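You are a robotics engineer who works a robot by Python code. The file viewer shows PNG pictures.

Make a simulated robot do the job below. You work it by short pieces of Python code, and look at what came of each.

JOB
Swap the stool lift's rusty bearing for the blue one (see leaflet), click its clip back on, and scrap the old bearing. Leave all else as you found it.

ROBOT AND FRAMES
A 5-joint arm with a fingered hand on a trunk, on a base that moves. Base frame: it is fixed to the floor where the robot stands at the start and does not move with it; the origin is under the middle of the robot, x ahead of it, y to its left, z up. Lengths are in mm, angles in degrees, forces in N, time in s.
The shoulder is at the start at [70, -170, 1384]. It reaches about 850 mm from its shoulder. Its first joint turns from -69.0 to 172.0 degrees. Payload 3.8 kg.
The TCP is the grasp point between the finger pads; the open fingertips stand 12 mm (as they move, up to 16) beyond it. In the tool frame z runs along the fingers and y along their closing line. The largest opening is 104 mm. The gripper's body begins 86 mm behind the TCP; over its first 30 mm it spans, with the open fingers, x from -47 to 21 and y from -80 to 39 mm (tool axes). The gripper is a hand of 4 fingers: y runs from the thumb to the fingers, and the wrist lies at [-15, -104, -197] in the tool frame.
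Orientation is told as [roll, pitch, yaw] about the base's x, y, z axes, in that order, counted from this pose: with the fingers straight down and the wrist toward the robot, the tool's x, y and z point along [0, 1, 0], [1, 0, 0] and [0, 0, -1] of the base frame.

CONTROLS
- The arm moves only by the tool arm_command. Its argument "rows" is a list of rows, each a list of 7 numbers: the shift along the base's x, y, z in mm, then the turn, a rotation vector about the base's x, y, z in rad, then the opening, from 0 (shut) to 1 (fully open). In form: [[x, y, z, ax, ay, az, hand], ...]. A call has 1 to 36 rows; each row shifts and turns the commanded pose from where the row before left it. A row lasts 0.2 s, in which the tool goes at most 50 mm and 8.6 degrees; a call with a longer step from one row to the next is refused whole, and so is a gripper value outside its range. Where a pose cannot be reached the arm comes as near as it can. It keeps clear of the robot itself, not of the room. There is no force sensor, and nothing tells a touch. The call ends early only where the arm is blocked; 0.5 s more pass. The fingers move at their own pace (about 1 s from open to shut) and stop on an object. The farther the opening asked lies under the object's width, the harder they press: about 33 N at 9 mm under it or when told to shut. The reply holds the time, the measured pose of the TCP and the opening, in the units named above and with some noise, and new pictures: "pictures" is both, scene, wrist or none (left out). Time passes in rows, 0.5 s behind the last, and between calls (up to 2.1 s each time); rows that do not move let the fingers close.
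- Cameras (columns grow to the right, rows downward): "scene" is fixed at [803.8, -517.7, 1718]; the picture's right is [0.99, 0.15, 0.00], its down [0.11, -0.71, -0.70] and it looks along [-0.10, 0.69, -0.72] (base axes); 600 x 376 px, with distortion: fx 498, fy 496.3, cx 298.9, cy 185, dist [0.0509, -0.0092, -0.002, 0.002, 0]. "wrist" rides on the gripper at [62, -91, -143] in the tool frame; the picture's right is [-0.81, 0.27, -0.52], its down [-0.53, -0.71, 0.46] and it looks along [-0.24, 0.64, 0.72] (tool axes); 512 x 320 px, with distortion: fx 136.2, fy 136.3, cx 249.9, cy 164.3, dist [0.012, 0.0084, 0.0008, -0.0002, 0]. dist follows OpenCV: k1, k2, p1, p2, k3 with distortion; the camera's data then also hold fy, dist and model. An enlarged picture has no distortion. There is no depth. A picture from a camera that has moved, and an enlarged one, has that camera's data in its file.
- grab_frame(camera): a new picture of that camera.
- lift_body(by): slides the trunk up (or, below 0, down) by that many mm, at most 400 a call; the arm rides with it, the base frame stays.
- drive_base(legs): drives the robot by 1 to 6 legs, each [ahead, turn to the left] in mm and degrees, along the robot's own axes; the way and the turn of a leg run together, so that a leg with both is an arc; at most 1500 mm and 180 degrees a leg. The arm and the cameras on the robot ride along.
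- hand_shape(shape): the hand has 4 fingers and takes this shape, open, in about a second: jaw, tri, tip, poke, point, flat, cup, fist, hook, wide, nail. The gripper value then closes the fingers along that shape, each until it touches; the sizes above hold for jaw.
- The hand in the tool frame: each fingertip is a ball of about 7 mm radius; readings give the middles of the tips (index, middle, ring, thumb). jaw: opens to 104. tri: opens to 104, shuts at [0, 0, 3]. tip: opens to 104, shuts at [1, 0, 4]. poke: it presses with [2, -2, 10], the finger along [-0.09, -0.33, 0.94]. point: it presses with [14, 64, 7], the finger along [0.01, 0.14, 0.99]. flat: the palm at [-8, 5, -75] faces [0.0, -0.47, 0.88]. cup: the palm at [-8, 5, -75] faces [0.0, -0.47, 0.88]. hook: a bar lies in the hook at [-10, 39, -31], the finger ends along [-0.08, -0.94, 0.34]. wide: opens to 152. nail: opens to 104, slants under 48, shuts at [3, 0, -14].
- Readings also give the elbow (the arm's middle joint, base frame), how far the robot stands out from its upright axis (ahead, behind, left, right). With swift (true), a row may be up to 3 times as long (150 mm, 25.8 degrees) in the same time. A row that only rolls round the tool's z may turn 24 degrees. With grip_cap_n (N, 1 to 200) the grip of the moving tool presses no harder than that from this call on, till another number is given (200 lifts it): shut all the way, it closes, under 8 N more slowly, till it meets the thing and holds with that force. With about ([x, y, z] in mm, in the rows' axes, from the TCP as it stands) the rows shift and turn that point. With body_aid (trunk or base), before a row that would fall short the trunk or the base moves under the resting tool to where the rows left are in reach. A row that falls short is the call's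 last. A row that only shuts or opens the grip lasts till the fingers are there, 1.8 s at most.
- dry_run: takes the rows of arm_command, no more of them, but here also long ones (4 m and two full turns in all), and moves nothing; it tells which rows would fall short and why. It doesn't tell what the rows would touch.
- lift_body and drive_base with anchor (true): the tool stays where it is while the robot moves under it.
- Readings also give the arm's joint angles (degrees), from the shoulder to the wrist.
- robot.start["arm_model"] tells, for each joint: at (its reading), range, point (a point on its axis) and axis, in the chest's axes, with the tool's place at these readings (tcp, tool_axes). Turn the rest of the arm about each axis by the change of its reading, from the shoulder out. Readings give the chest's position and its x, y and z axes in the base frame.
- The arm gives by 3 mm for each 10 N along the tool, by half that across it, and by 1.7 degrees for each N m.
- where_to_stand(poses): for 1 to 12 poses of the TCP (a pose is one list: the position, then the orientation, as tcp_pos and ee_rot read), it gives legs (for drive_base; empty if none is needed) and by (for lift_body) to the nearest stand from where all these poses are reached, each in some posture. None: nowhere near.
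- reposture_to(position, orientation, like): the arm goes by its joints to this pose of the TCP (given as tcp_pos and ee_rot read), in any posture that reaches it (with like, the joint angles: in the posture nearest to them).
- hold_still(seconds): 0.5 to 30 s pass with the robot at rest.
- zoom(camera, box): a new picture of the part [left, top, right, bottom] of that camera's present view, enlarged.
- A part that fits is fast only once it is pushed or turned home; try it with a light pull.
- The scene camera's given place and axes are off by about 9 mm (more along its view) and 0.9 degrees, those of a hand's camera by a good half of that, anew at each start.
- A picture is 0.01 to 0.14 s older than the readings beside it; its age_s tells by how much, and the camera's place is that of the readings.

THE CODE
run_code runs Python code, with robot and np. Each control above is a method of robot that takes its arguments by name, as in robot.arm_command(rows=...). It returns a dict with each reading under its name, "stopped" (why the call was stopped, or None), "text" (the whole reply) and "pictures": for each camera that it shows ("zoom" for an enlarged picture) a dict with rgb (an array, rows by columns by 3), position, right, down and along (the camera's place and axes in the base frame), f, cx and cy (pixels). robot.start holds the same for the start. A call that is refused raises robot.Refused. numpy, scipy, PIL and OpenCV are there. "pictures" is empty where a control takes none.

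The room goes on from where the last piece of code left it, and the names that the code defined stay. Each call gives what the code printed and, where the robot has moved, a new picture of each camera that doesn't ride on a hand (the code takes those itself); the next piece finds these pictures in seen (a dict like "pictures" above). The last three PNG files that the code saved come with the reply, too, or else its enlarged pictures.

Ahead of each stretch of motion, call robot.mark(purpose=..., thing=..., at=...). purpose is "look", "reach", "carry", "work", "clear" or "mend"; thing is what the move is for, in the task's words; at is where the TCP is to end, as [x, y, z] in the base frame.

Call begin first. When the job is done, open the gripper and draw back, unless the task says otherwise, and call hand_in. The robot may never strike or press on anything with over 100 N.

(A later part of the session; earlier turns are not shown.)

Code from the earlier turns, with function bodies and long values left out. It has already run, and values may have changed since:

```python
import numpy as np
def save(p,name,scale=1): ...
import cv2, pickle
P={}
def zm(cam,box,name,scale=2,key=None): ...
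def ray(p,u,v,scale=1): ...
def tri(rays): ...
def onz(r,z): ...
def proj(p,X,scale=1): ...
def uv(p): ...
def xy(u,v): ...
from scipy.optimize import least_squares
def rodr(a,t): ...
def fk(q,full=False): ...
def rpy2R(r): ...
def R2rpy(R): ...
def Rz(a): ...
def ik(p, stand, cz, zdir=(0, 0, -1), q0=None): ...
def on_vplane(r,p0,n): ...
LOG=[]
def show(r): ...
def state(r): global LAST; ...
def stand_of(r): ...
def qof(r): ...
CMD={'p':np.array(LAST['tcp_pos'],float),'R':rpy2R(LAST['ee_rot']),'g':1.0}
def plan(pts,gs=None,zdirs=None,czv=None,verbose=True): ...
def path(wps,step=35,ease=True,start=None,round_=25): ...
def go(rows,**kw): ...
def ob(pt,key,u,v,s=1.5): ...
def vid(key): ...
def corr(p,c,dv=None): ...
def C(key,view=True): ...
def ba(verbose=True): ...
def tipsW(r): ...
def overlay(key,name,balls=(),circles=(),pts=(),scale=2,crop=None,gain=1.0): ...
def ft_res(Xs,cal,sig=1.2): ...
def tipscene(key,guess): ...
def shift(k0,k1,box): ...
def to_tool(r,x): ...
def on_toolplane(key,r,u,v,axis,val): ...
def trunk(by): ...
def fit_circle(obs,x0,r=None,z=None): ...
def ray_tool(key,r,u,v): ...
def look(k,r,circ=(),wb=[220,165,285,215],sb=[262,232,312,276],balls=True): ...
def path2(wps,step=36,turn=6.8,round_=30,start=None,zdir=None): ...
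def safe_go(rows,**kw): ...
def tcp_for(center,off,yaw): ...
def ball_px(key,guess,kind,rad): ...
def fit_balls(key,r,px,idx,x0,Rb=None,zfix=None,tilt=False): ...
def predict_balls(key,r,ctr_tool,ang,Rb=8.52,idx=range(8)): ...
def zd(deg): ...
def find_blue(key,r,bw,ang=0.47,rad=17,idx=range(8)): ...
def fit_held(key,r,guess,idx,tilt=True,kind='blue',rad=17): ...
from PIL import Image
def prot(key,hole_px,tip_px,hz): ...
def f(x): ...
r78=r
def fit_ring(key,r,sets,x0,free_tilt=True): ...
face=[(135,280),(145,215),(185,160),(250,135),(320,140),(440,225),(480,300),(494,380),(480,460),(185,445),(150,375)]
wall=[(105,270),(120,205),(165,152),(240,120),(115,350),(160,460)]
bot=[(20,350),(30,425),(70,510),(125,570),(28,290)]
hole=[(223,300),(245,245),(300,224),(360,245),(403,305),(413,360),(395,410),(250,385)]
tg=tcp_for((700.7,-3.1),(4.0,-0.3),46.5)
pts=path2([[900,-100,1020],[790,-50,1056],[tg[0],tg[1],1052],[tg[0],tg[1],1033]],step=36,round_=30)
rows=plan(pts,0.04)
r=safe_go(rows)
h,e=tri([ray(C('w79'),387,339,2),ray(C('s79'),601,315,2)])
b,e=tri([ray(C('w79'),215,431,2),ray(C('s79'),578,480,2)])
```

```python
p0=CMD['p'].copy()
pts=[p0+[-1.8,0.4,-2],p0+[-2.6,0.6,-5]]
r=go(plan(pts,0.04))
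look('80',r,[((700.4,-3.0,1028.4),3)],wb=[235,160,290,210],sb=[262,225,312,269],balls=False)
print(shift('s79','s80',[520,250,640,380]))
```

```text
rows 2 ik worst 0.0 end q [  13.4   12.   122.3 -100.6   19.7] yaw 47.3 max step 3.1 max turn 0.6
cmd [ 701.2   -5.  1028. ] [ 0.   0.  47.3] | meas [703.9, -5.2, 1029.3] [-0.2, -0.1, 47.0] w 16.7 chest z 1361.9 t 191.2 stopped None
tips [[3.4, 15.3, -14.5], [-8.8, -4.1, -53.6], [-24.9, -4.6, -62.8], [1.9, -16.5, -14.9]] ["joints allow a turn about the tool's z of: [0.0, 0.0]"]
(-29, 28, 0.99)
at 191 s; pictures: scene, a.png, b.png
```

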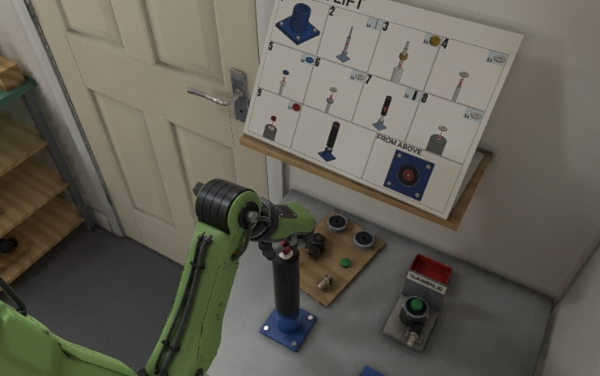

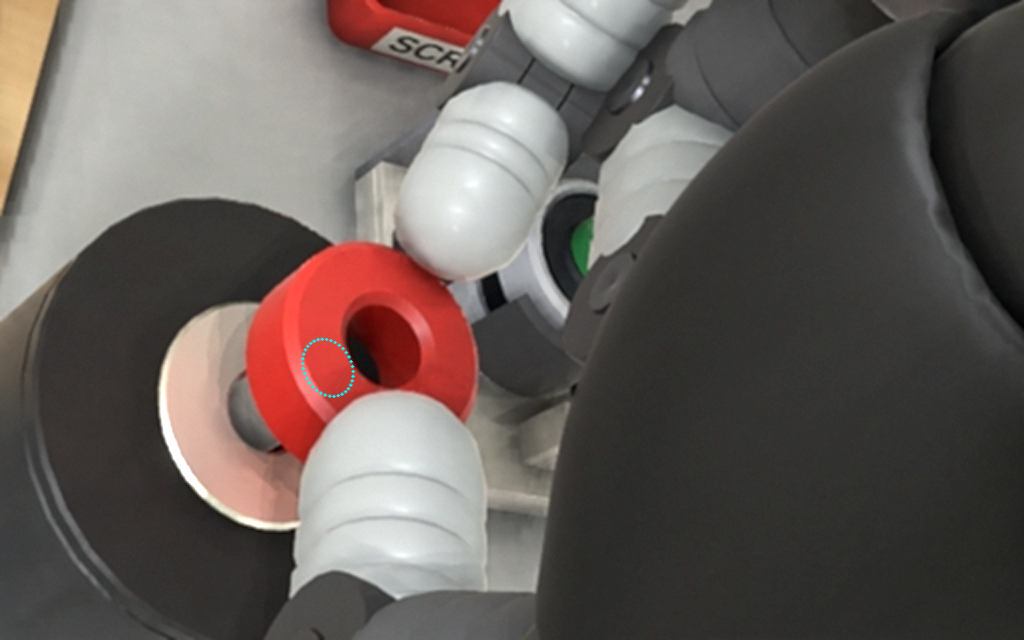

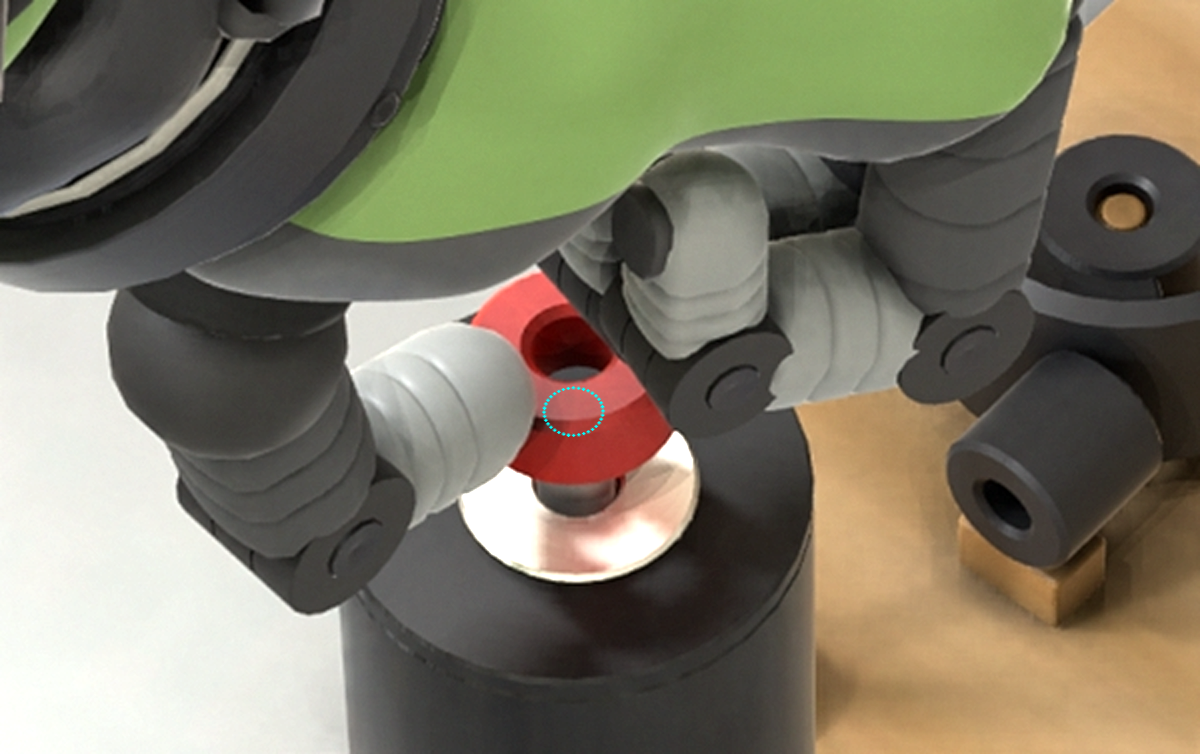

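```python
h,e=tri([ray(C('w80'),387,339,2),ray(C('s80'),572,343,2)]); print('clip hole',h,e,to_tool(r,h))
print(shift('w79','w80',[105,380,200,500]))
b,e=tri([ray(C('w80'),215+51,431-22,2),ray(C('s80'),578,480,2)]); print('washer hole',b,e,to_tool(r,b))
print(h-b)
```

```text
clip hole [ 700.3   -3.4 1039.6] [np.float64(0.44037666178754525), np.float64(0.44037666178776286)] [  3.8  -1.1 -10.3]
(51, -22, 0.98)
washer hole [ 700.3   -3.1 1016.2] [np.float64(0.4549455205744262), np.float64(0.45494552057450377)] [ 4.1 -0.9 13.1]
[-0.  -0.3 23.4]
at 191 s; pictures: none, as the robot has not moved
```

```python
robot.mark(purpose='work',thing='red clip: press it onto the rod until it clicks',at=[703.9,-5.0,1014])
p0=CMD['p'].copy()
pts=[p0+[0,0.1,-2],p0+[0,0.2,-4],p0+[0,0.2,-6],p0+[0,0.2,-8]]
r=go(plan(pts,0.04))
look('81',r,[((700.4,-3.0,1028.4),3)],wb=[235,160,290,210],sb=[262,225,312,269],balls=False)
print(shift('s80','s81',[490,278,610,408]),shift('w80','w81',[250,240,400,380]))
```

```text
rows 4 ik worst 0.0 end q [ 12.5  11.9 121.5 -98.9  19.6] yaw 47.5 max step 2.0 max turn 0.1
cmd [ 701.2   -4.8 1020. ] [ 0.   0.  47.5] | meas [704.0, -4.0, 1020.1] [0.0, -0.1, 47.1] w 16.2 chest z 1361.9 t 192.3 stopped None
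tips [[3.0, 15.8, -13.1], [-8.8, -4.1, -53.6], [-24.9, -4.6, -62.8], [3.1, -14.6, -16.0]] ["joints allow a turn about the tool's z of: [0.0, 0.0]"]
(-33, 299, 0.8) (342, -143, 0.68)
at 192 s; pictures: scene, a.png, b.png
```

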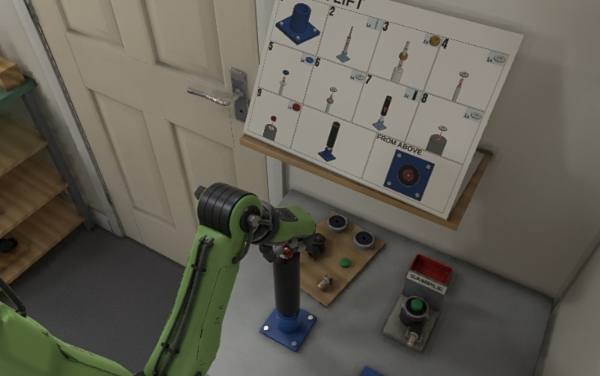

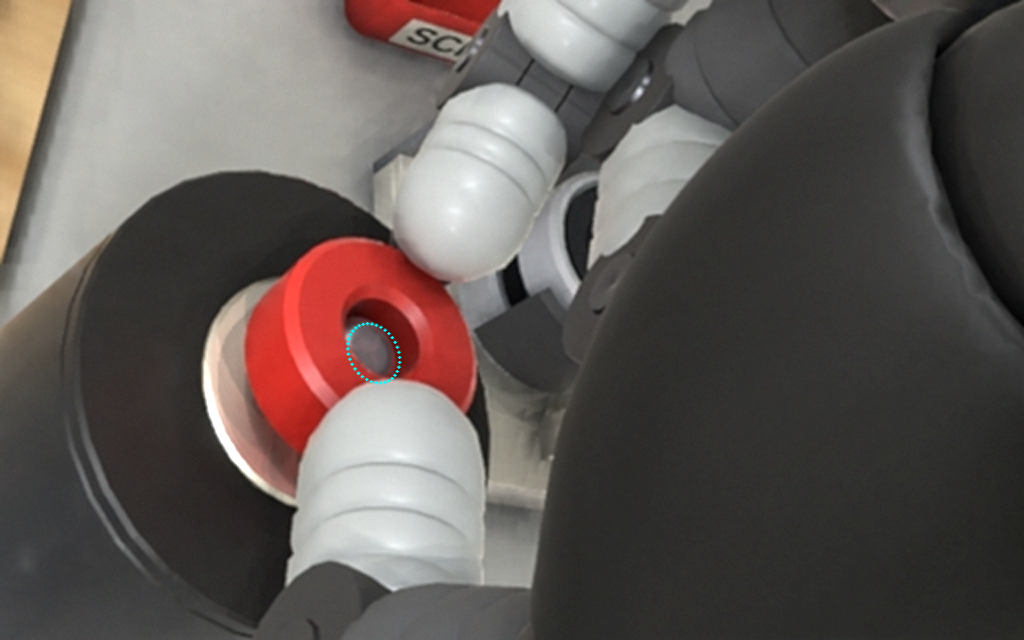

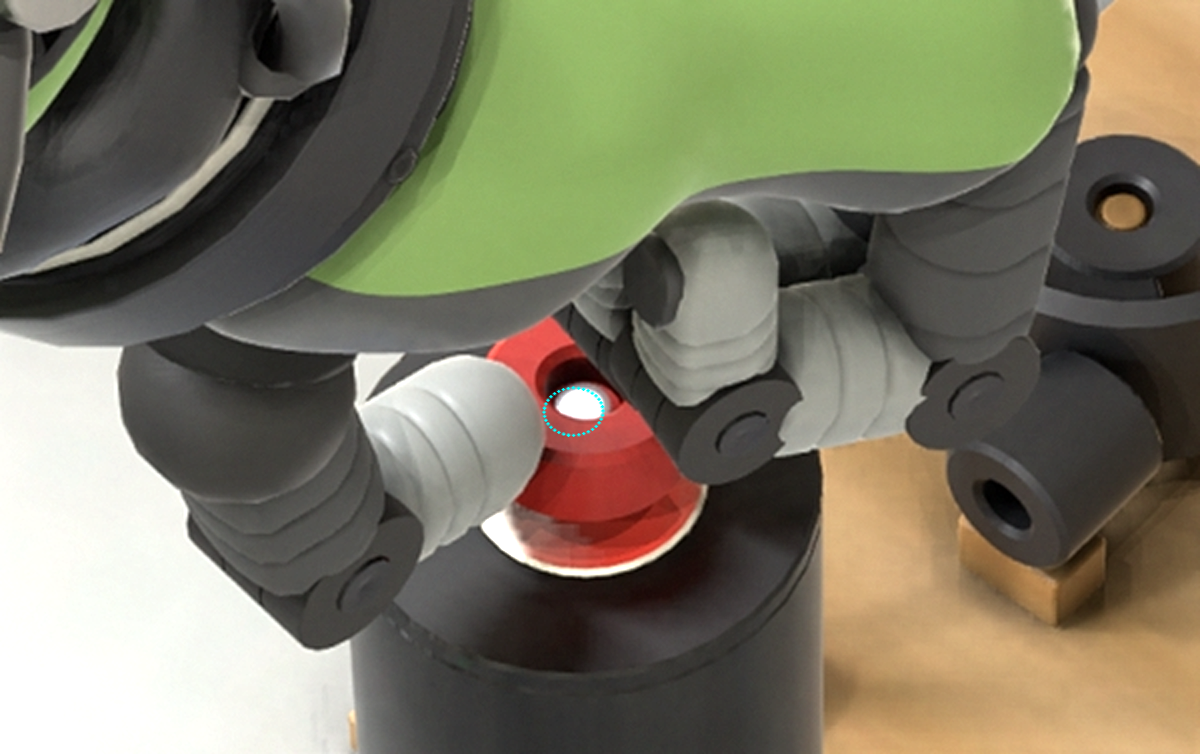

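```python
p0=CMD['p'].copy()
pts=[p0+[-0.3,-0.3,-1.5],p0+[-0.5,-0.5,-3],p0+[-0.5,-0.5,-4.5],p0+[-0.5,-0.5,-6]]
r=go(plan(pts,0.04),grip_cap_n=6)
look('82',r,[((700.4,-3.0,1028.4),3)],wb=[245,170,278,198],sb=[272,238,302,264],balls=False)
```

```text
rows 4 ik worst 0.0 end q [ 11.8  11.9 121.1 -97.7  19.6] yaw 47.8 max step 1.6 max turn 0.1
cmd [ 700.7   -5.3 1014. ] [ 0.   0.  47.8] | meas [702.3, -4.6, 1016.9] [-0.1, -0.2, 47.5] w 9.5 chest z 1362.0 t 193.6 stopped None
tips [[3.9, 10.1, -15.4], [-9.2, -1.7, -59.2], [-25.6, -4.6, -66.0], [3.1, -8.7, -17.3]] ["joints allow a turn about the tool's z of: [0.0, 0.0]"]
at 194 s; pictures: scene, a.png, b.png
```

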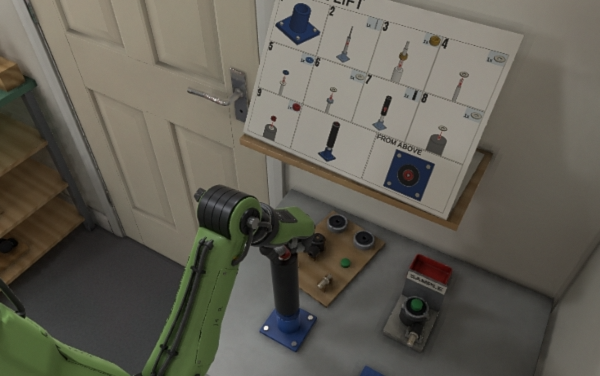

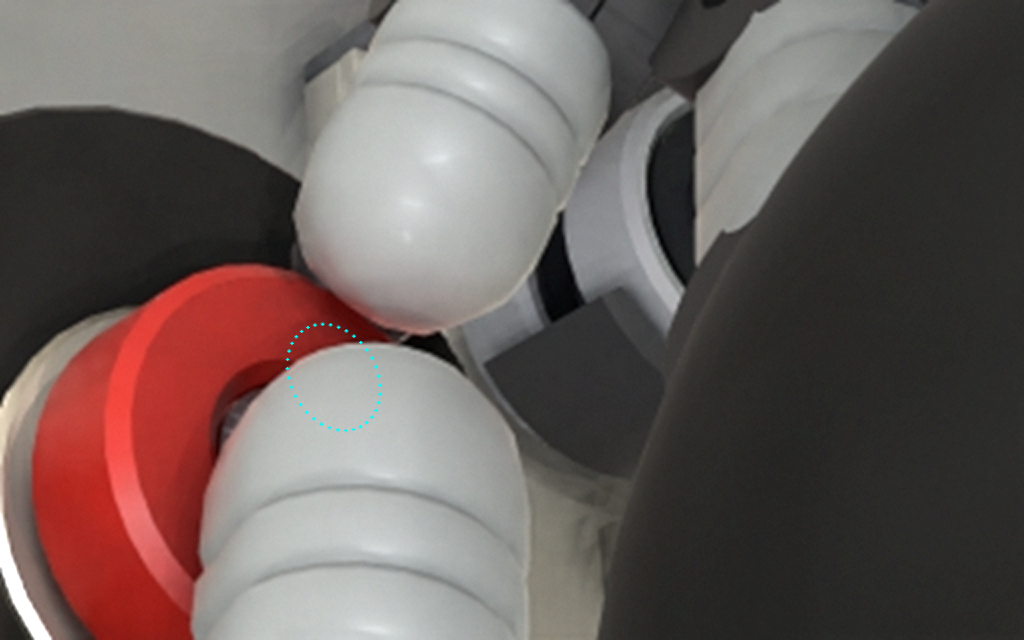

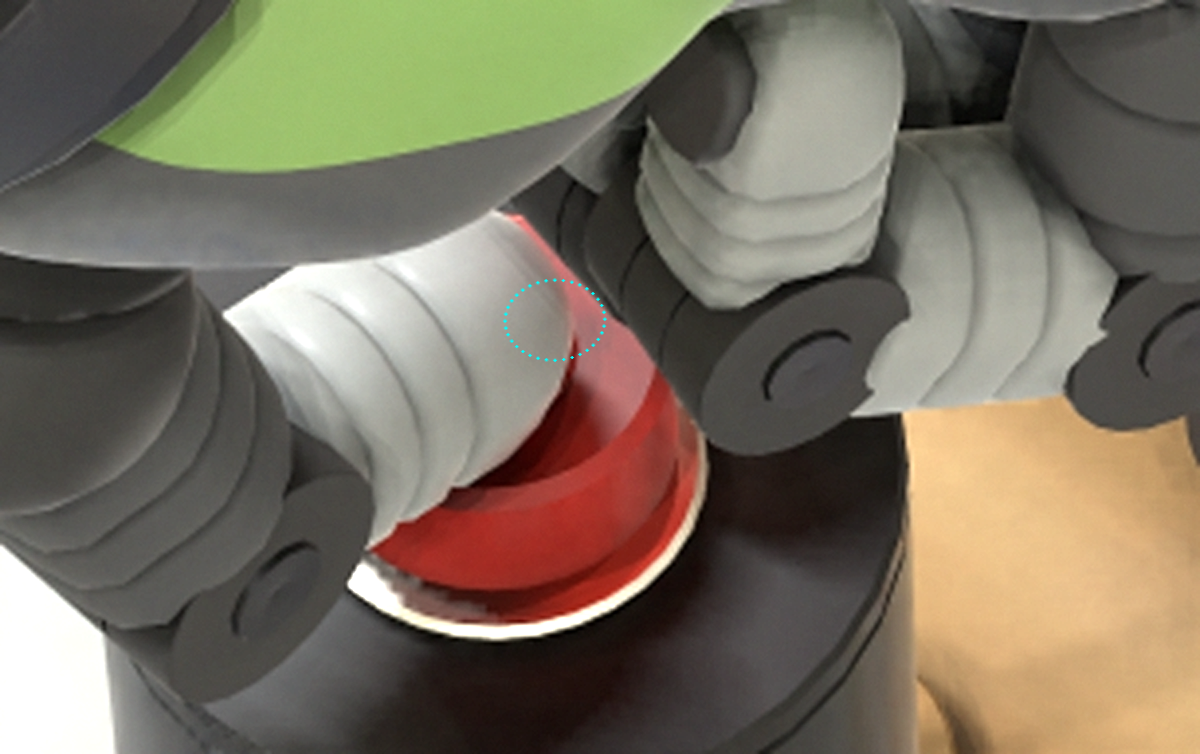

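```python
face=[(131,430),(140,370),(170,312),(230,278),(290,282),(150,520),(190,570)]
wall=[(105,430),(118,350),(160,295),(235,263),(122,520),(185,608)]
bot=[(33,470),(45,555),(85,625),(45,400)]
c,tl,e=fit_ring('w82',r,[(face,0,10),(wall,1,11),(bot,8.4,11)],[3,0,-10,0,0],False); print(c,tl,e)
Rt=rpy2R(r['ee_rot']); print('world',np.array(r['tcp_pos'])+Rt@c)
wo=[('s82',u,v) for u,v in [(350,580),(410,618),(500,630),(600,607),(670,548),(703,470)]]
print('washer',fit_circle(wo,[700,-3,1016.7,12.35],r=12.35,z=1016.7))
so=[('s82',u,v) for u,v in [(130,655),(200,720),(760,738),(850,650),(895,550),(905,460)]]
print('sleeve',fit_circle(so,[700,-3,1015.1,24.3],r=24.3,z=1015.1))
cf=[('s82',u,v) for u,v in [(460,489),(530,478),(600,450),(645,405),(660,375)]]
cb=[('s82',u,v) for u,v in [(380,555),(440,583),(510,590),(590,566),(650,515),(676,460)]]
for zz in (1026,1027,1028,1029): print(zz,fit_circle(cf,[700,-3,zz,10],r=10,z=zz),fit_circle(cb,[700,-3,zz-8.5,11],r=11,z=zz-8.5))
```

```text
[  3.8  -6.5 -12.9] [ 0. -0.] 0.2910037355976911
world [ 695.1   -6.9 1029.7]
washer (array([ 697.1,   -5.6, 1016.7,   12.3]), np.float64(0.13417875669947676))
sleeve (array([ 697.3,   -6.6, 1015.1,   24.3]), np.float64(0.612396321095833))
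1026 (array([ 696.8,   -4.2, 1026. ,   10. ]), np.float64(0.3606915731554974)) (array([ 696.8,   -4.5, 1017.5,   11. ]), np.float64(0.12391046879344003))
1027 (array([ 696.9,   -4.9, 1027. ,   10. ]), np.float64(0.3574748263520071)) (array([ 696.9,   -5.2, 1018.5,   11. ]), np.float64(0.12682566841665555))
1028 (array([ 697.1,   -5.6, 1028. ,   10. ]), np.float64(0.3542685515978512)) (array([ 697.1,   -5.9, 1019.5,   11. ]), np.float64(0.1297384322932711))
1029 (array([ 697.2,   -6.3, 1029. ,   10. ]), np.float64(0.3510724172081172)) (array([ 697.2,   -6.6, 1020.5,   11. ]), np.float64(0.13264869727578166))
at 194 s; pictures: none, as the robot has not moved
```

```python
p0=CMD['p'].copy()
pts=[p0+[0,0,4],p0+[0,-0.3,8],p0+[0.1,-0.5,10]]
r=go(plan(pts,[0.10,0.12,0.12]),grip_cap_n=6)
look('83',r,[((700.4,-3.0,1028.4),3)],wb=[238,172,274,202],sb=[272,238,302,264],balls=False)
```

```text
rows 3 ik worst 0.0 end q [ 12.8  12.  122.  -99.8  19.7] yaw 47.4 max step 4.0 max turn 0.2
cmd [ 700.8   -5.8 1024. ] [ 0.   0.  47.4] | meas [703.4, -3.7, 1025.6] [-0.3, -0.2, 47.4] w 12.3 chest z 1361.9 t 194.5 stopped None
tips [[3.0, 13.1, -13.2], [-7.9, -4.0, -46.8], [-25.0, -6.9, -54.8], [2.4, -13.7, -14.7]] ["joints allow a turn about the tool's z of: [0.0, 0.0]"]
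at 195 s; pictures: scene, a.png, b.png
```

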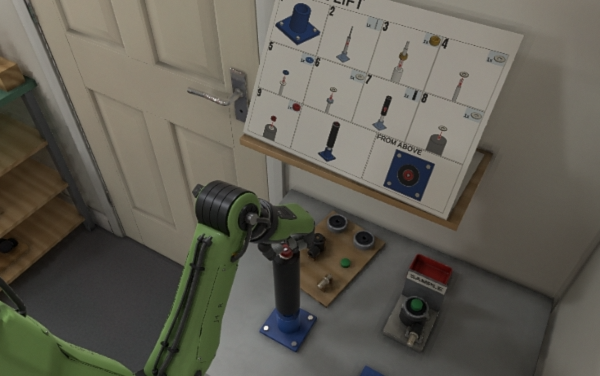

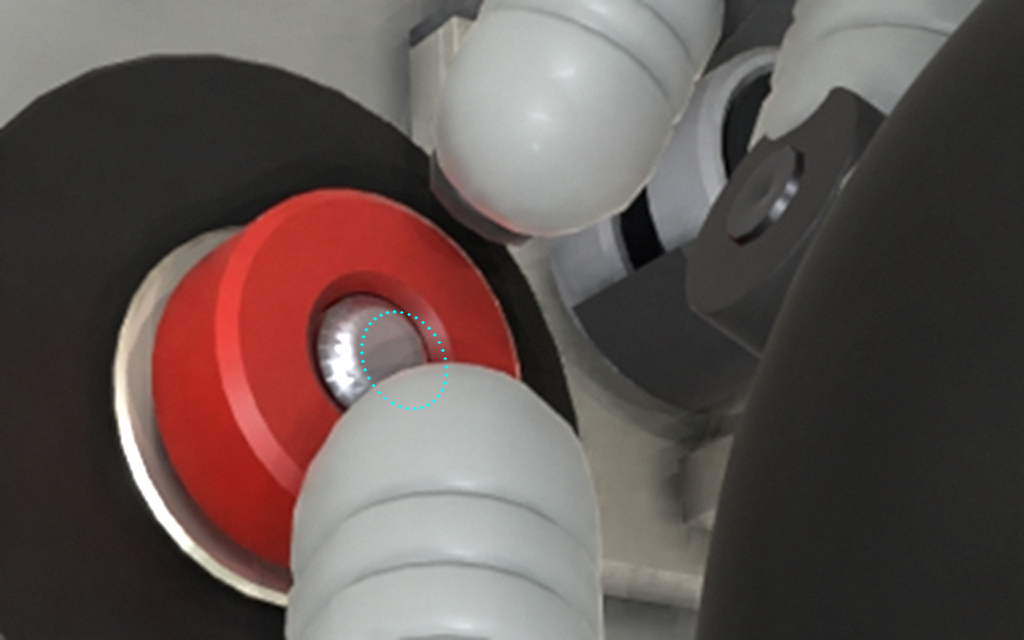

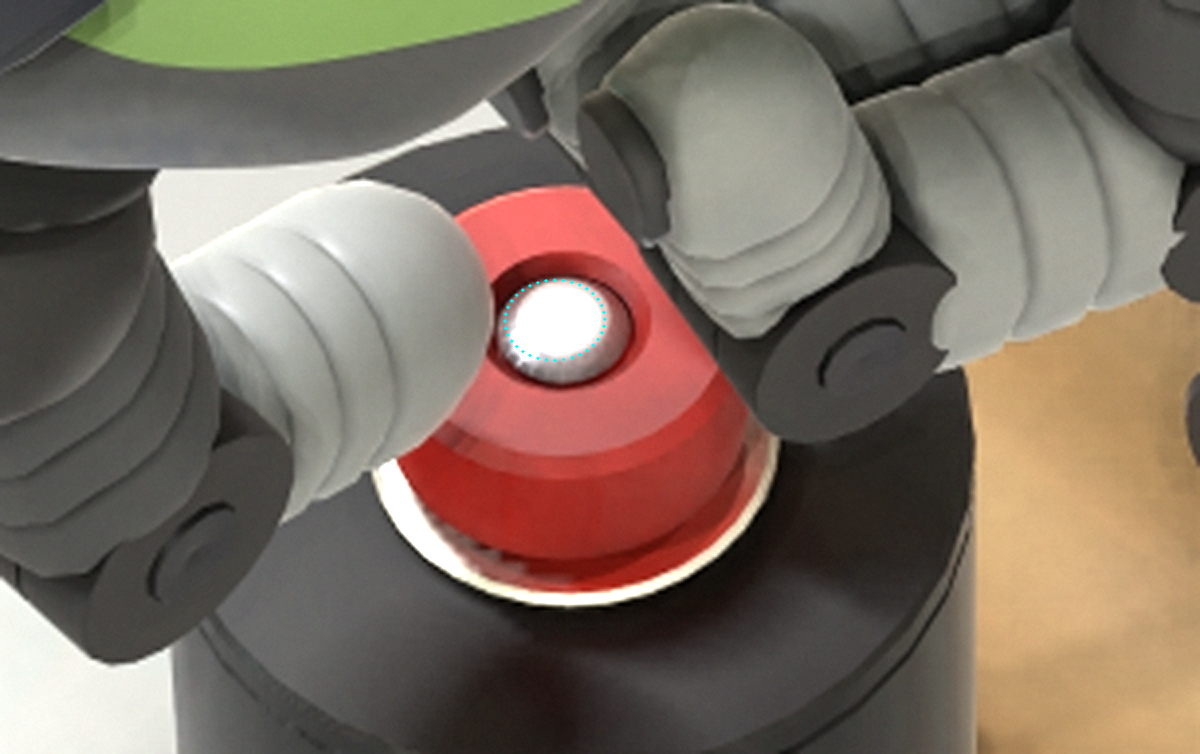

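```python
def remap_to(src,dst,size=(1200,754)):
    """view picture src (same camera place) in the frame of picture dst"""
    a=P[src]; b=P[dst]
    Ra=np.array([a['right'],a['down'],a['along']]); Rb=np.array([b['right'],b['down'],b['along']])
    Ka=np.array([[a['f'],0,a['cx']],[0,a['f'],a['cy']],[0,0,1]]); Kb=np.array([[b['f']*2,0,b['cx']*2+0.5],[0,b['f']*2,b['cy']*2+0.5],[0,0,1]])
    H=Kb@Rb@Ra.T@np.linalg.inv(Ka)
    return cv2.warpPerspective(a['rgb'],H,size,flags=cv2.INTER_CUBIC)
print([(k,round(P[k]['f'])) for k in P if k[0]=='s' and k in ('s_top','s2_top','s3','s4','s6','s7','s8','s83')])
A=remap_to('s_top','s83'); B=remap_to('s83','s83'); Cc=remap_to('s3','s83')
im=np.concatenate([A[130:680,330:830],B[130:680,330:830],Cc[130:680,330:830]],1)
Image.fromarray(np.clip(im*1.6,0,255).astype(np.uint8)).save('a.png')
h,e=tri([ray(C('w83'),380,352,2),ray(C('s83'),568,322,2)]); print('clip hole',h,e,to_tool(r,h))
```

```text
[('s_top', 3737), ('s2_top', 1872), ('s3', 3404), ('s4', 3404), ('s6', 3404), ('s7', 3404), ('s8', 3404), ('s83', 7190)]
clip hole [ 700.8   -1.6 1026.1] [np.float64(0.19198428614930485), np.float64(0.19198428614930677)] [ 3.3 -0.3 -0.6]
at 195 s; pictures: a.png
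```

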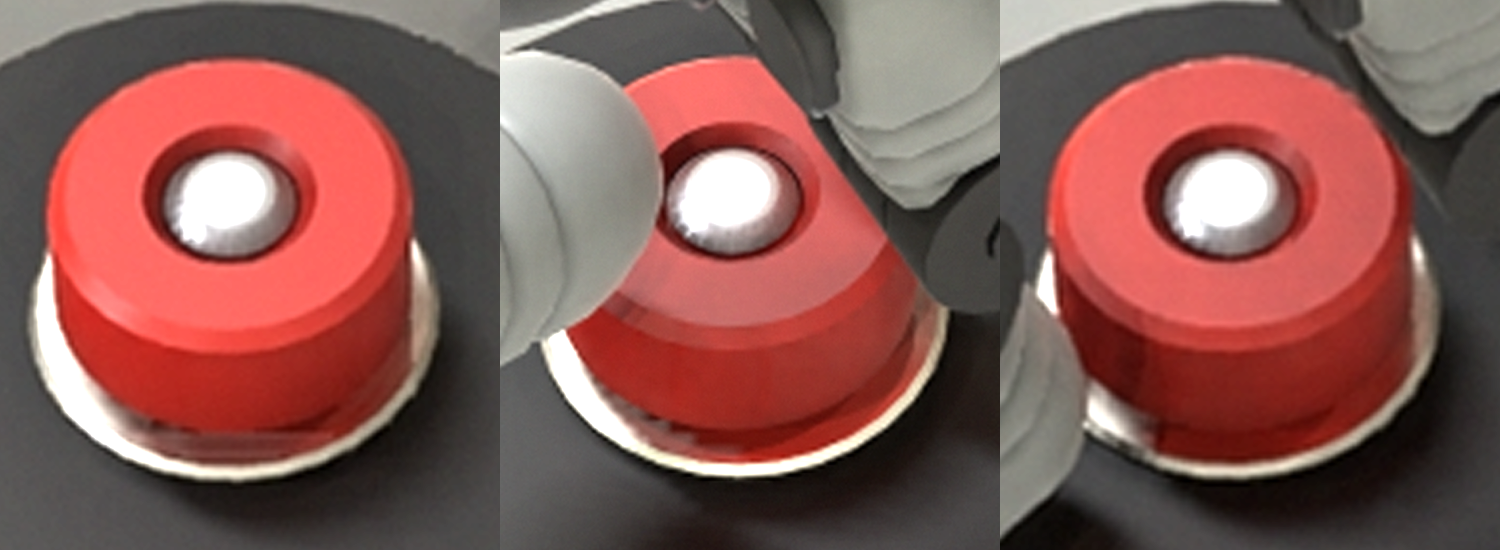

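```python
p0=CMD['p'].copy()
pts=[p0+[0,0,-2],p0+[0,0,-5],p0+[0,0,-8],p0+[0,0,-10.5],p0+[0,0,-12.5]]
r=go(plan(pts,[0.085]*5),grip_cap_n=4)
look('84',r,[((700.4,-3.0,1028.4),3)],wb=[238,172,274,202],sb=[272,238,302,264],balls=False)
```

```text
rows 5 ik worst 0.0 end q [ 11.4  11.9 120.9 -97.2  19.7] yaw 47.7 max step 3.0 max turn 0.1
cmd [ 700.8   -5.8 1011.5] [ 0.   0.  47.7] | meas [701.9, -4.9, 1018.7] [0.2, -0.7, 47.5] w 9.9 chest z 1361.3 t 196.0 stopped None
tips [[4.0, 10.1, -14.5], [-9.2, -3.9, -47.2], [-25.1, -7.2, -55.7], [2.4, -10.6, -16.4]] ["joints allow a turn about the tool's z of: [0.0, 0.0]"]
at 196 s; pictures: scene, a.png, b.png
```

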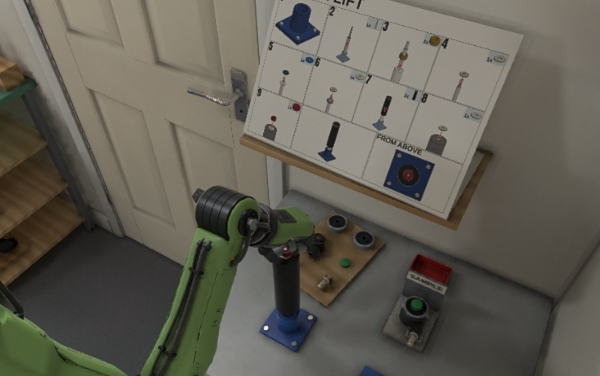

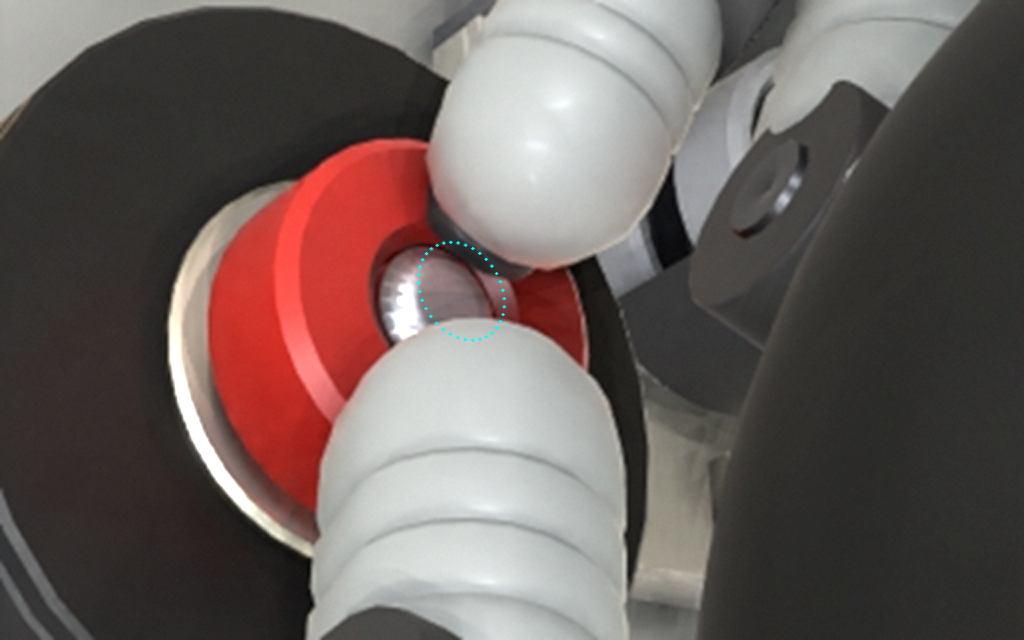

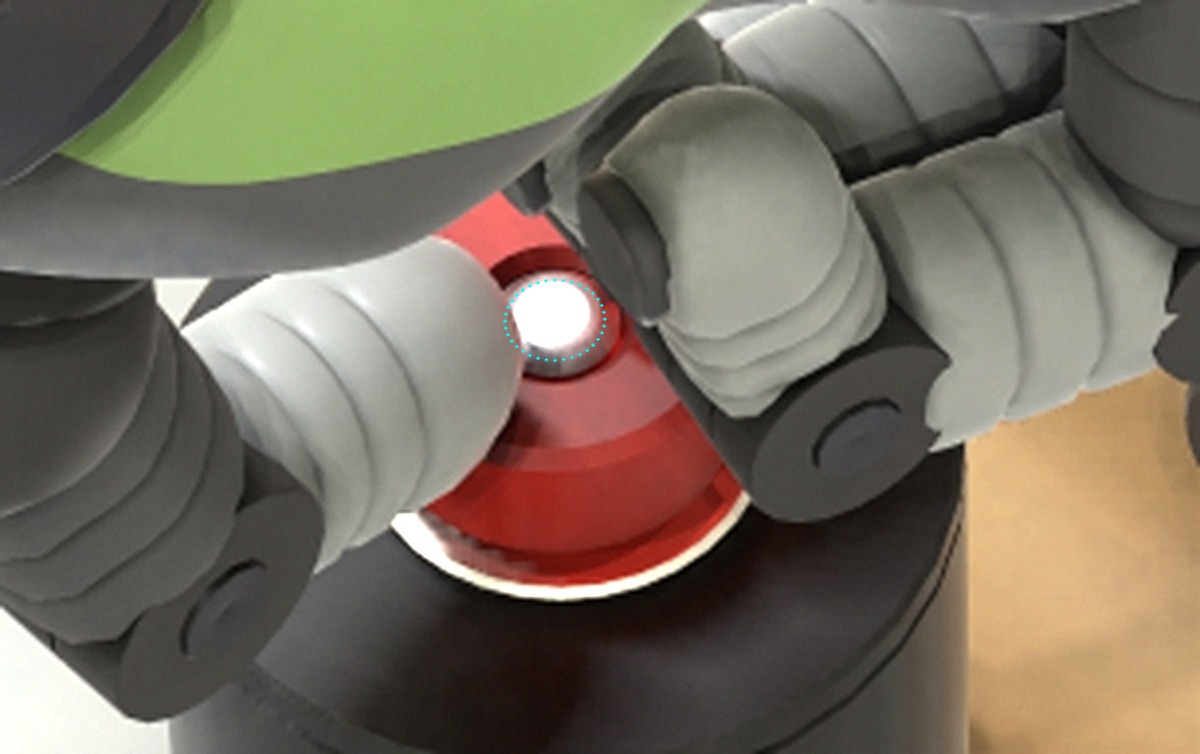

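```python
robot.mark(purpose='work',thing='red clip: check with a light pull',at=[702.8,-4.8,1021])
p0=CMD['p'].copy(); x,y=701.0,-5.6
pts=[[x,y,1018],[x,y,1022],[x,y,1022],[x,y,1018.5],[x,y,1015.2]]
rows=plan(pts,[0.085,0.16,0.25,0.25,0.25])
r=go(rows,grip_cap_n=4)
look('85',r,[((700.4,-3.0,1028.4),3)],wb=[238,168,282,202],sb=[272,238,302,264],balls=False)
```

```text
rows 5 ik worst 0.0 end q [ 12.2  12.  120.8 -98.   19.8] yaw 47.5 max step 6.5 max turn 0.4
cmd [ 701.    -5.6 1015.2] [ 0.   0.  47.5] | meas [703.6, -7.0, 1016.0] [0.1, -0.3, 47.0] w 27.4 chest z 1361.3 t 197.7 stopped None
tips [[1.8, 21.8, -14.5], [-9.2, -3.9, -47.2], [-25.1, -7.2, -55.7], [1.8, -21.1, -15.0]] ["joints allow a turn about the tool's z of: [0.0, 0.0]"]
at 198 s; pictures: scene, a.png, b.png
```

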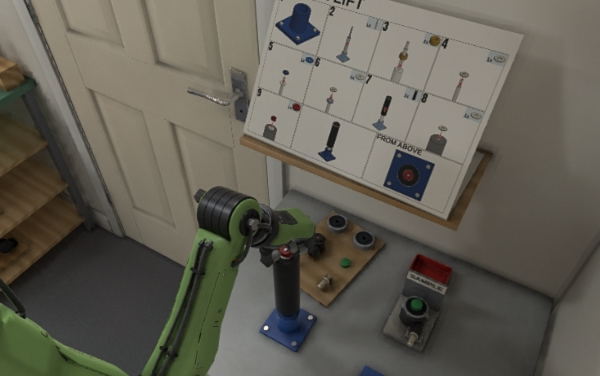

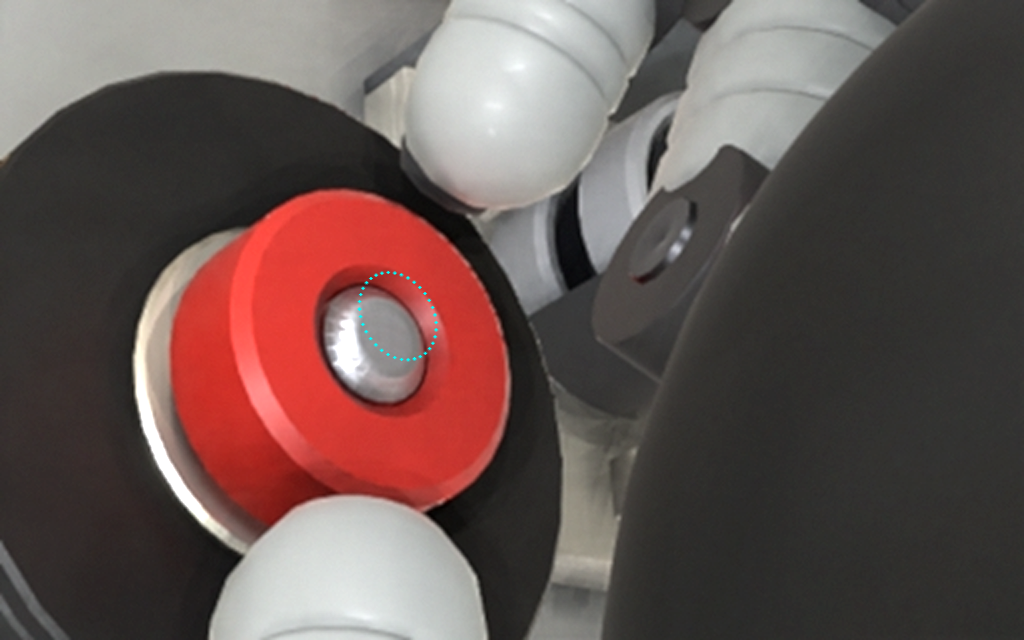

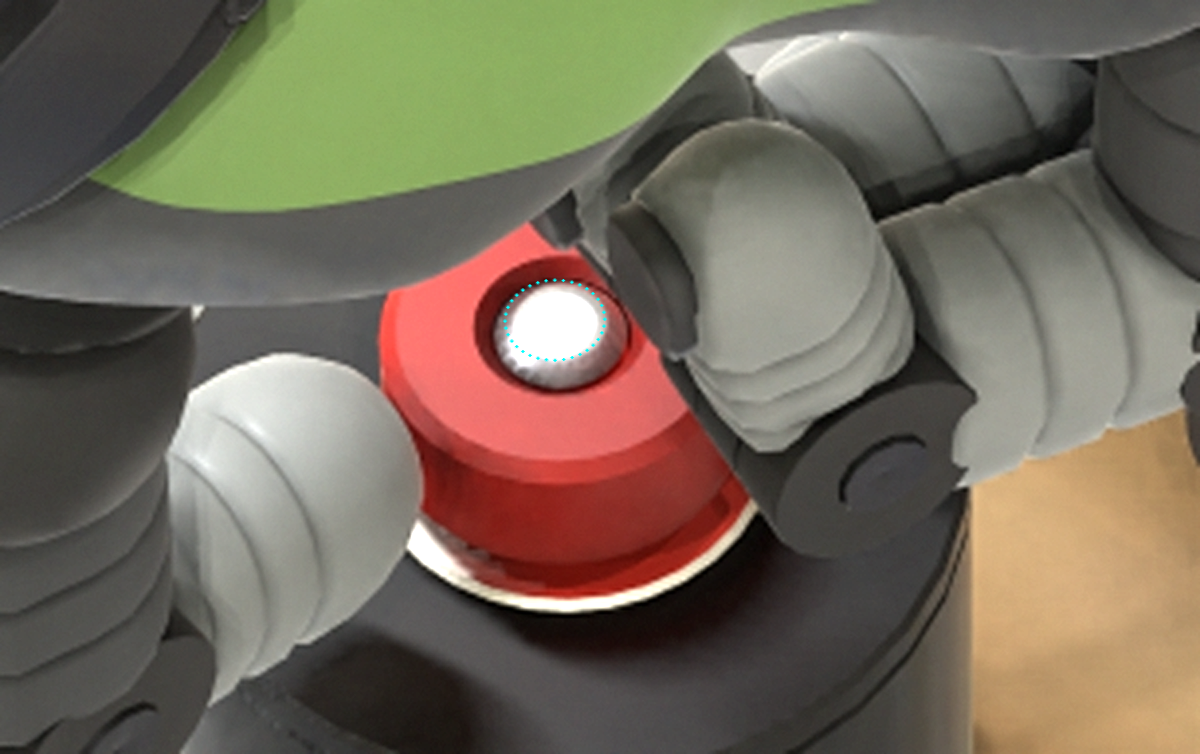

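```python
h,e=tri([ray(C('w85'),384,336,2),ray(C('s85'),561,324,2)]); print('clip hole',h,e,to_tool(r,h))
rows=[[-0.6,0.6,0,0,0,0,0.2],[0,0,0,0,0,0,0.06],[0,0,0,0,0,0,0.06]]
r=go(rows,grip_cap_n=4)
look('86',r,[],wb=[238,168,282,202],sb=[272,238,302,264],balls=False)
zm('scene',[268,290,308,325],'x.png',key='s86b')
rows=[[0,0,1.5,0,0,0,0.06],[0,0,1.5,0,0,0,0.06],[0,0,1.5,0,0,0,0.06],[0,0,1.0,0,0,0,0.06]]
r=go(rows)
look('87',r,[],wb=[238,168,282,202],sb=[272,238,302,264],balls=False)
zm('scene',[268,290,308,325],'x.png',key='s87b')
def side(keys,name,gain=1.5,crop=None):
    ims=[cv2.resize(P[k]['rgb'],None,fx=2,fy=2,interpolation=cv2.INTER_CUBIC) for k in keys]
    if crop: ims=[i[crop[1]:crop[3],crop[0]:crop[2]] for i in ims]
    Image.fromarray(np.clip(np.concatenate(ims,1)*gain,0,255).astype(np.uint8)).save(name)
side(['w86','w87'],'a.png',1.4,(50,50,700,640)); side(['s86','s87'],'b.png',1.6,(200,100,1000,754)); side(['s86b','s87b'],'c.png',1.6,(300,100,900,754))
```

```text
clip hole [ 700.4   -3.2 1027.1] [np.float64(0.7469465191165989), np.float64(0.7469465191165235)] [  5.    0.6 -11.1]
cmd [ 700.4   -5.  1015.2] [ 0.   0.  47.5] | meas [702.5, -5.4, 1018.0] [0.3, -0.3, 47.2] w 15.1 chest z 1361.4 t 199.4 stopped None
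tips [[2.5, 13.6, -13.0], [-7.8, -3.3, -53.9], [-25.7, -5.2, -60.7], [2.3, -16.3, -15.0]] ["joints allow a turn about the tool's z of: [0.0, 0.0]"]
cmd [ 700.4   -5.  1020.7] [ 0.   0.  47.5] | meas [703.5, -5.8, 1021.9] [0.1, -0.3, 47.0] w 10.1 chest z 1361.3 t 200.7 stopped None
tips [[3.6, 9.8, -15.4], [-7.1, -3.7, -55.2], [-25.0, -5.7, -61.9], [2.9, -13.2, -15.1]] ["joints allow a turn about the tool's z of: [0.0, 0.0]"]
at 201 s; pictures: scene, a.png, b.png, c.png
```

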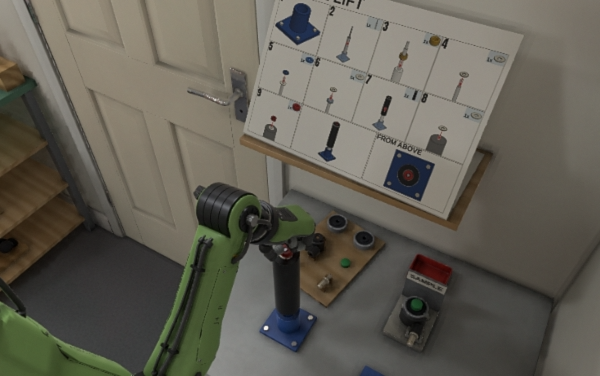

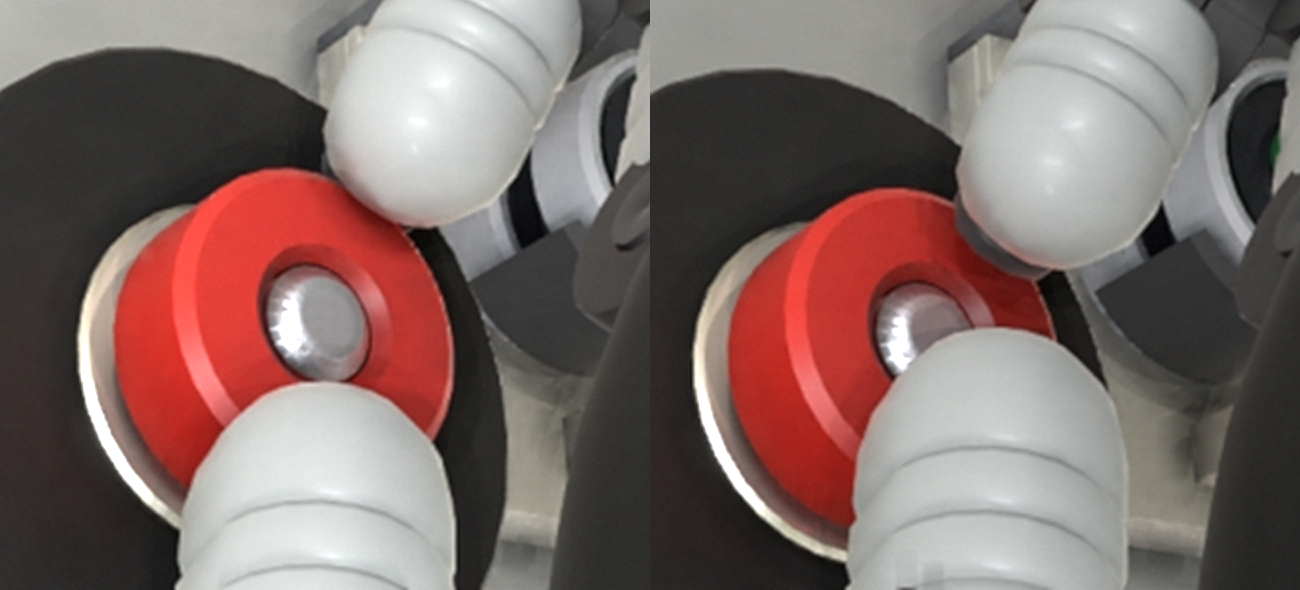

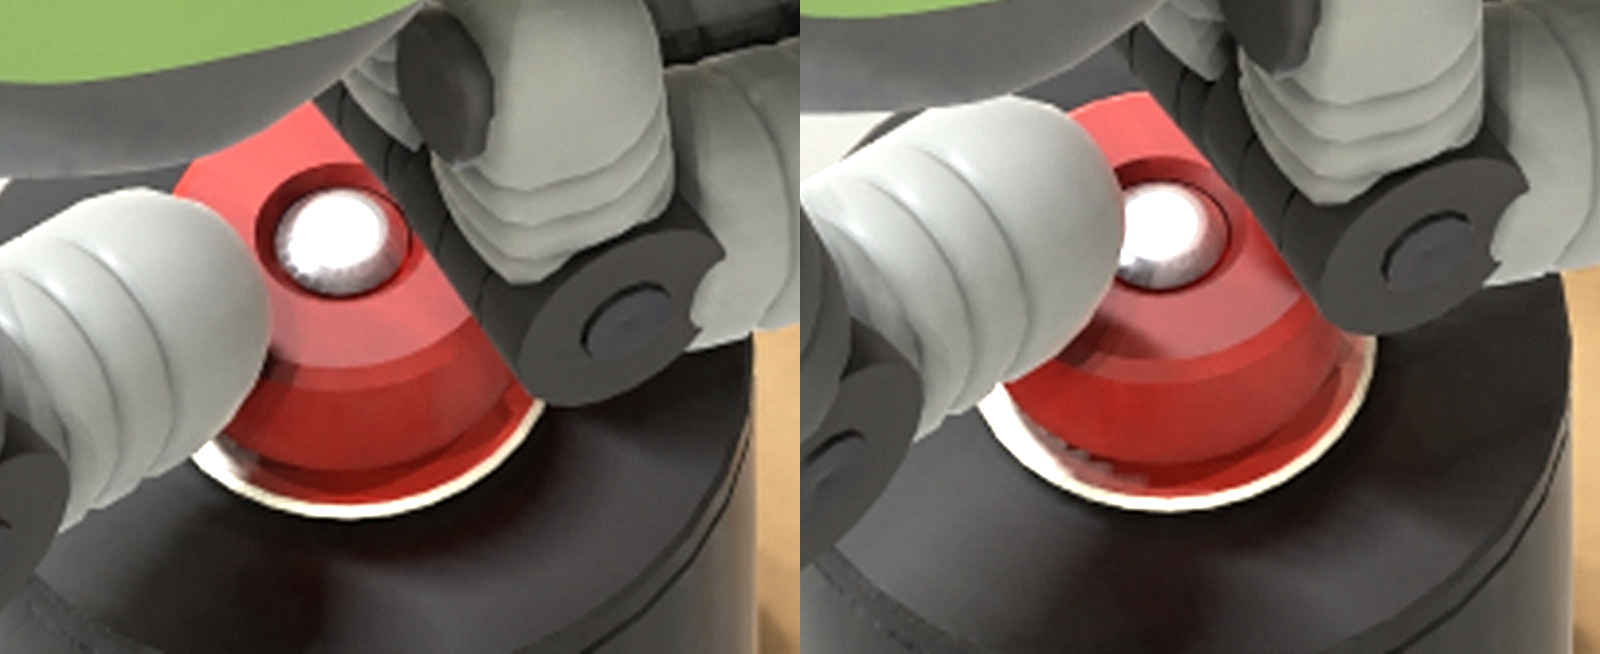

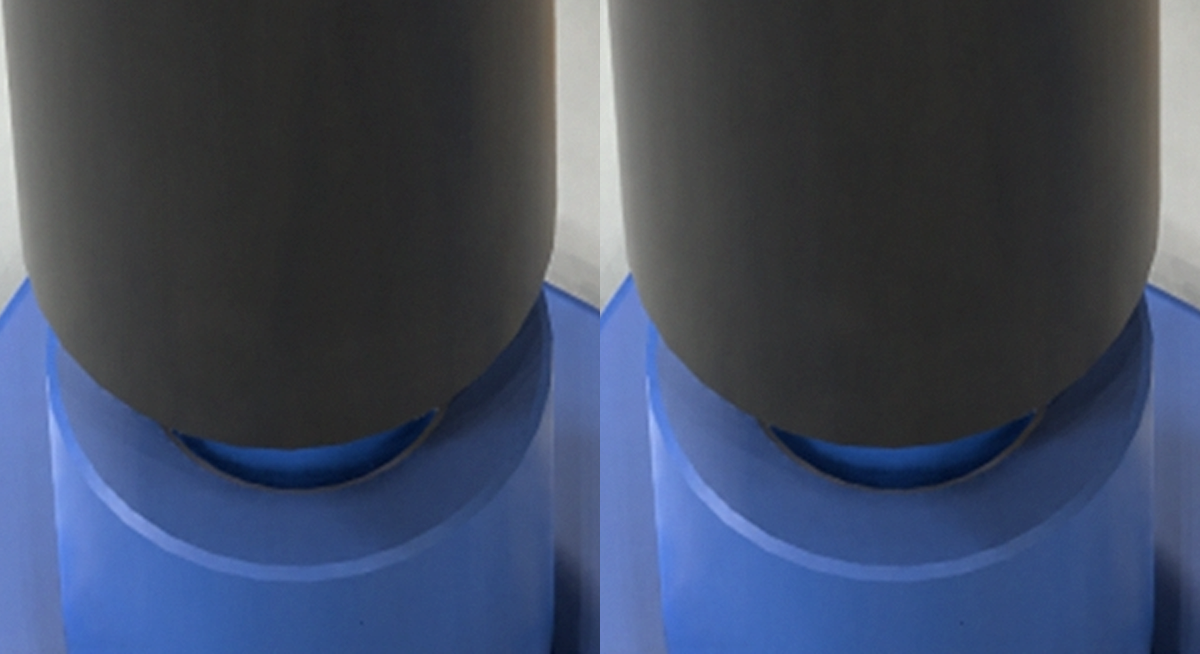

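```python
r86=LOG[-2]; r87=LOG[-1]
h,e=tri([ray(C('w86'),378,362,2),ray(C('s86'),535,332,2)]); print('86 clip hole',h,e,to_tool(r86,h))
h,e=tri([ray(C('w87'),335,380,2),ray(C('s87'),562,324,2)]); print('87 clip hole',h,e,to_tool(r87,h))
A=remap_to('w77','w86',(1024,640)) if False else None
def remap_w(src,dst,rs,rd):
    a=dict(P[src]); b=dict(P[dst]); Rs=rpy2R(rs['ee_rot']); Rd=rpy2R(rd['ee_rot'])
    Ra=np.array([a['right'],a['down'],a['along']])@Rs; Rb=np.array([b['right'],b['down'],b['along']])@Rd
    Ka=np.array([[a['f'],0,a['cx']],[0,a['f'],a['cy']],[0,0,1]]); Kb=np.array([[b['f']*2,0,b['cx']*2+0.5],[0,b['f']*2,b['cy']*2+0.5],[0,0,1]])
    return cv2.warpPerspective(a['rgb'],Kb@Rb@Ra.T@np.linalg.inv(Ka),(1024,640),flags=cv2.INTER_CUBIC)
A=remap_w('w77','w86',r78,r86); B=remap_w('w86','w86',r86,r86)
Image.fromarray(np.clip(np.concatenate([A[50:,50:700],B[50:,50:700]],1)*1.4,0,255).astype(np.uint8)).save('a.png')
for q in LOG:
    if 10<q['t']<42: print(q['t'],q['shape'],q['tcp_pos'],q['gripper_width'])
```

```text
86 clip hole [ 699.3   -3.7 1027.8] [np.float64(0.005608734798127896), np.float64(0.005608734798205889)] [ 3.6 -0.9 -9.8]
87 clip hole [ 700.4   -2.6 1026.7] [np.float64(0.5075372679239444), np.float64(0.5075372679239091)] [ 4.4  0.2 -4.8]
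12.3 tip [563.3, -130.0, 980.6] 103.8
15.4 tip [703.4, -7.8, 1061.5] 42.8
16.7 tip [701.6, -3.1, 1028.6] 29.0
17.6 tip [701.4, -1.9, 1025.5] 24.6
19.7 tip [701.0, -3.2, 1026.4] 12.0
22.2 tip [701.4, -3.7, 1053.8] 12.0
24.2 tip [703.3, -3.0, 1030.5] 11.5
25.8 tip [701.3, -1.6, 1026.3] 11.9
26.9 tip [702.2, -2.0, 1028.3] 12.4
30.1 tip [702.2, -2.1, 1052.0] 51.0
31.0 tri [702.4, -2.3, 1052.7] 94.0
34.0 tri [700.9, -3.4, 1027.1] 10.7
35.3 tri [697.9, -1.9, 1025.4] 3.1
37.6 tri [699.0, -4.2, 1031.2] 0.0
41.4 tri [701.1, -2.6, 1051.1] 71.6
at 201 s; pictures: a.png
```

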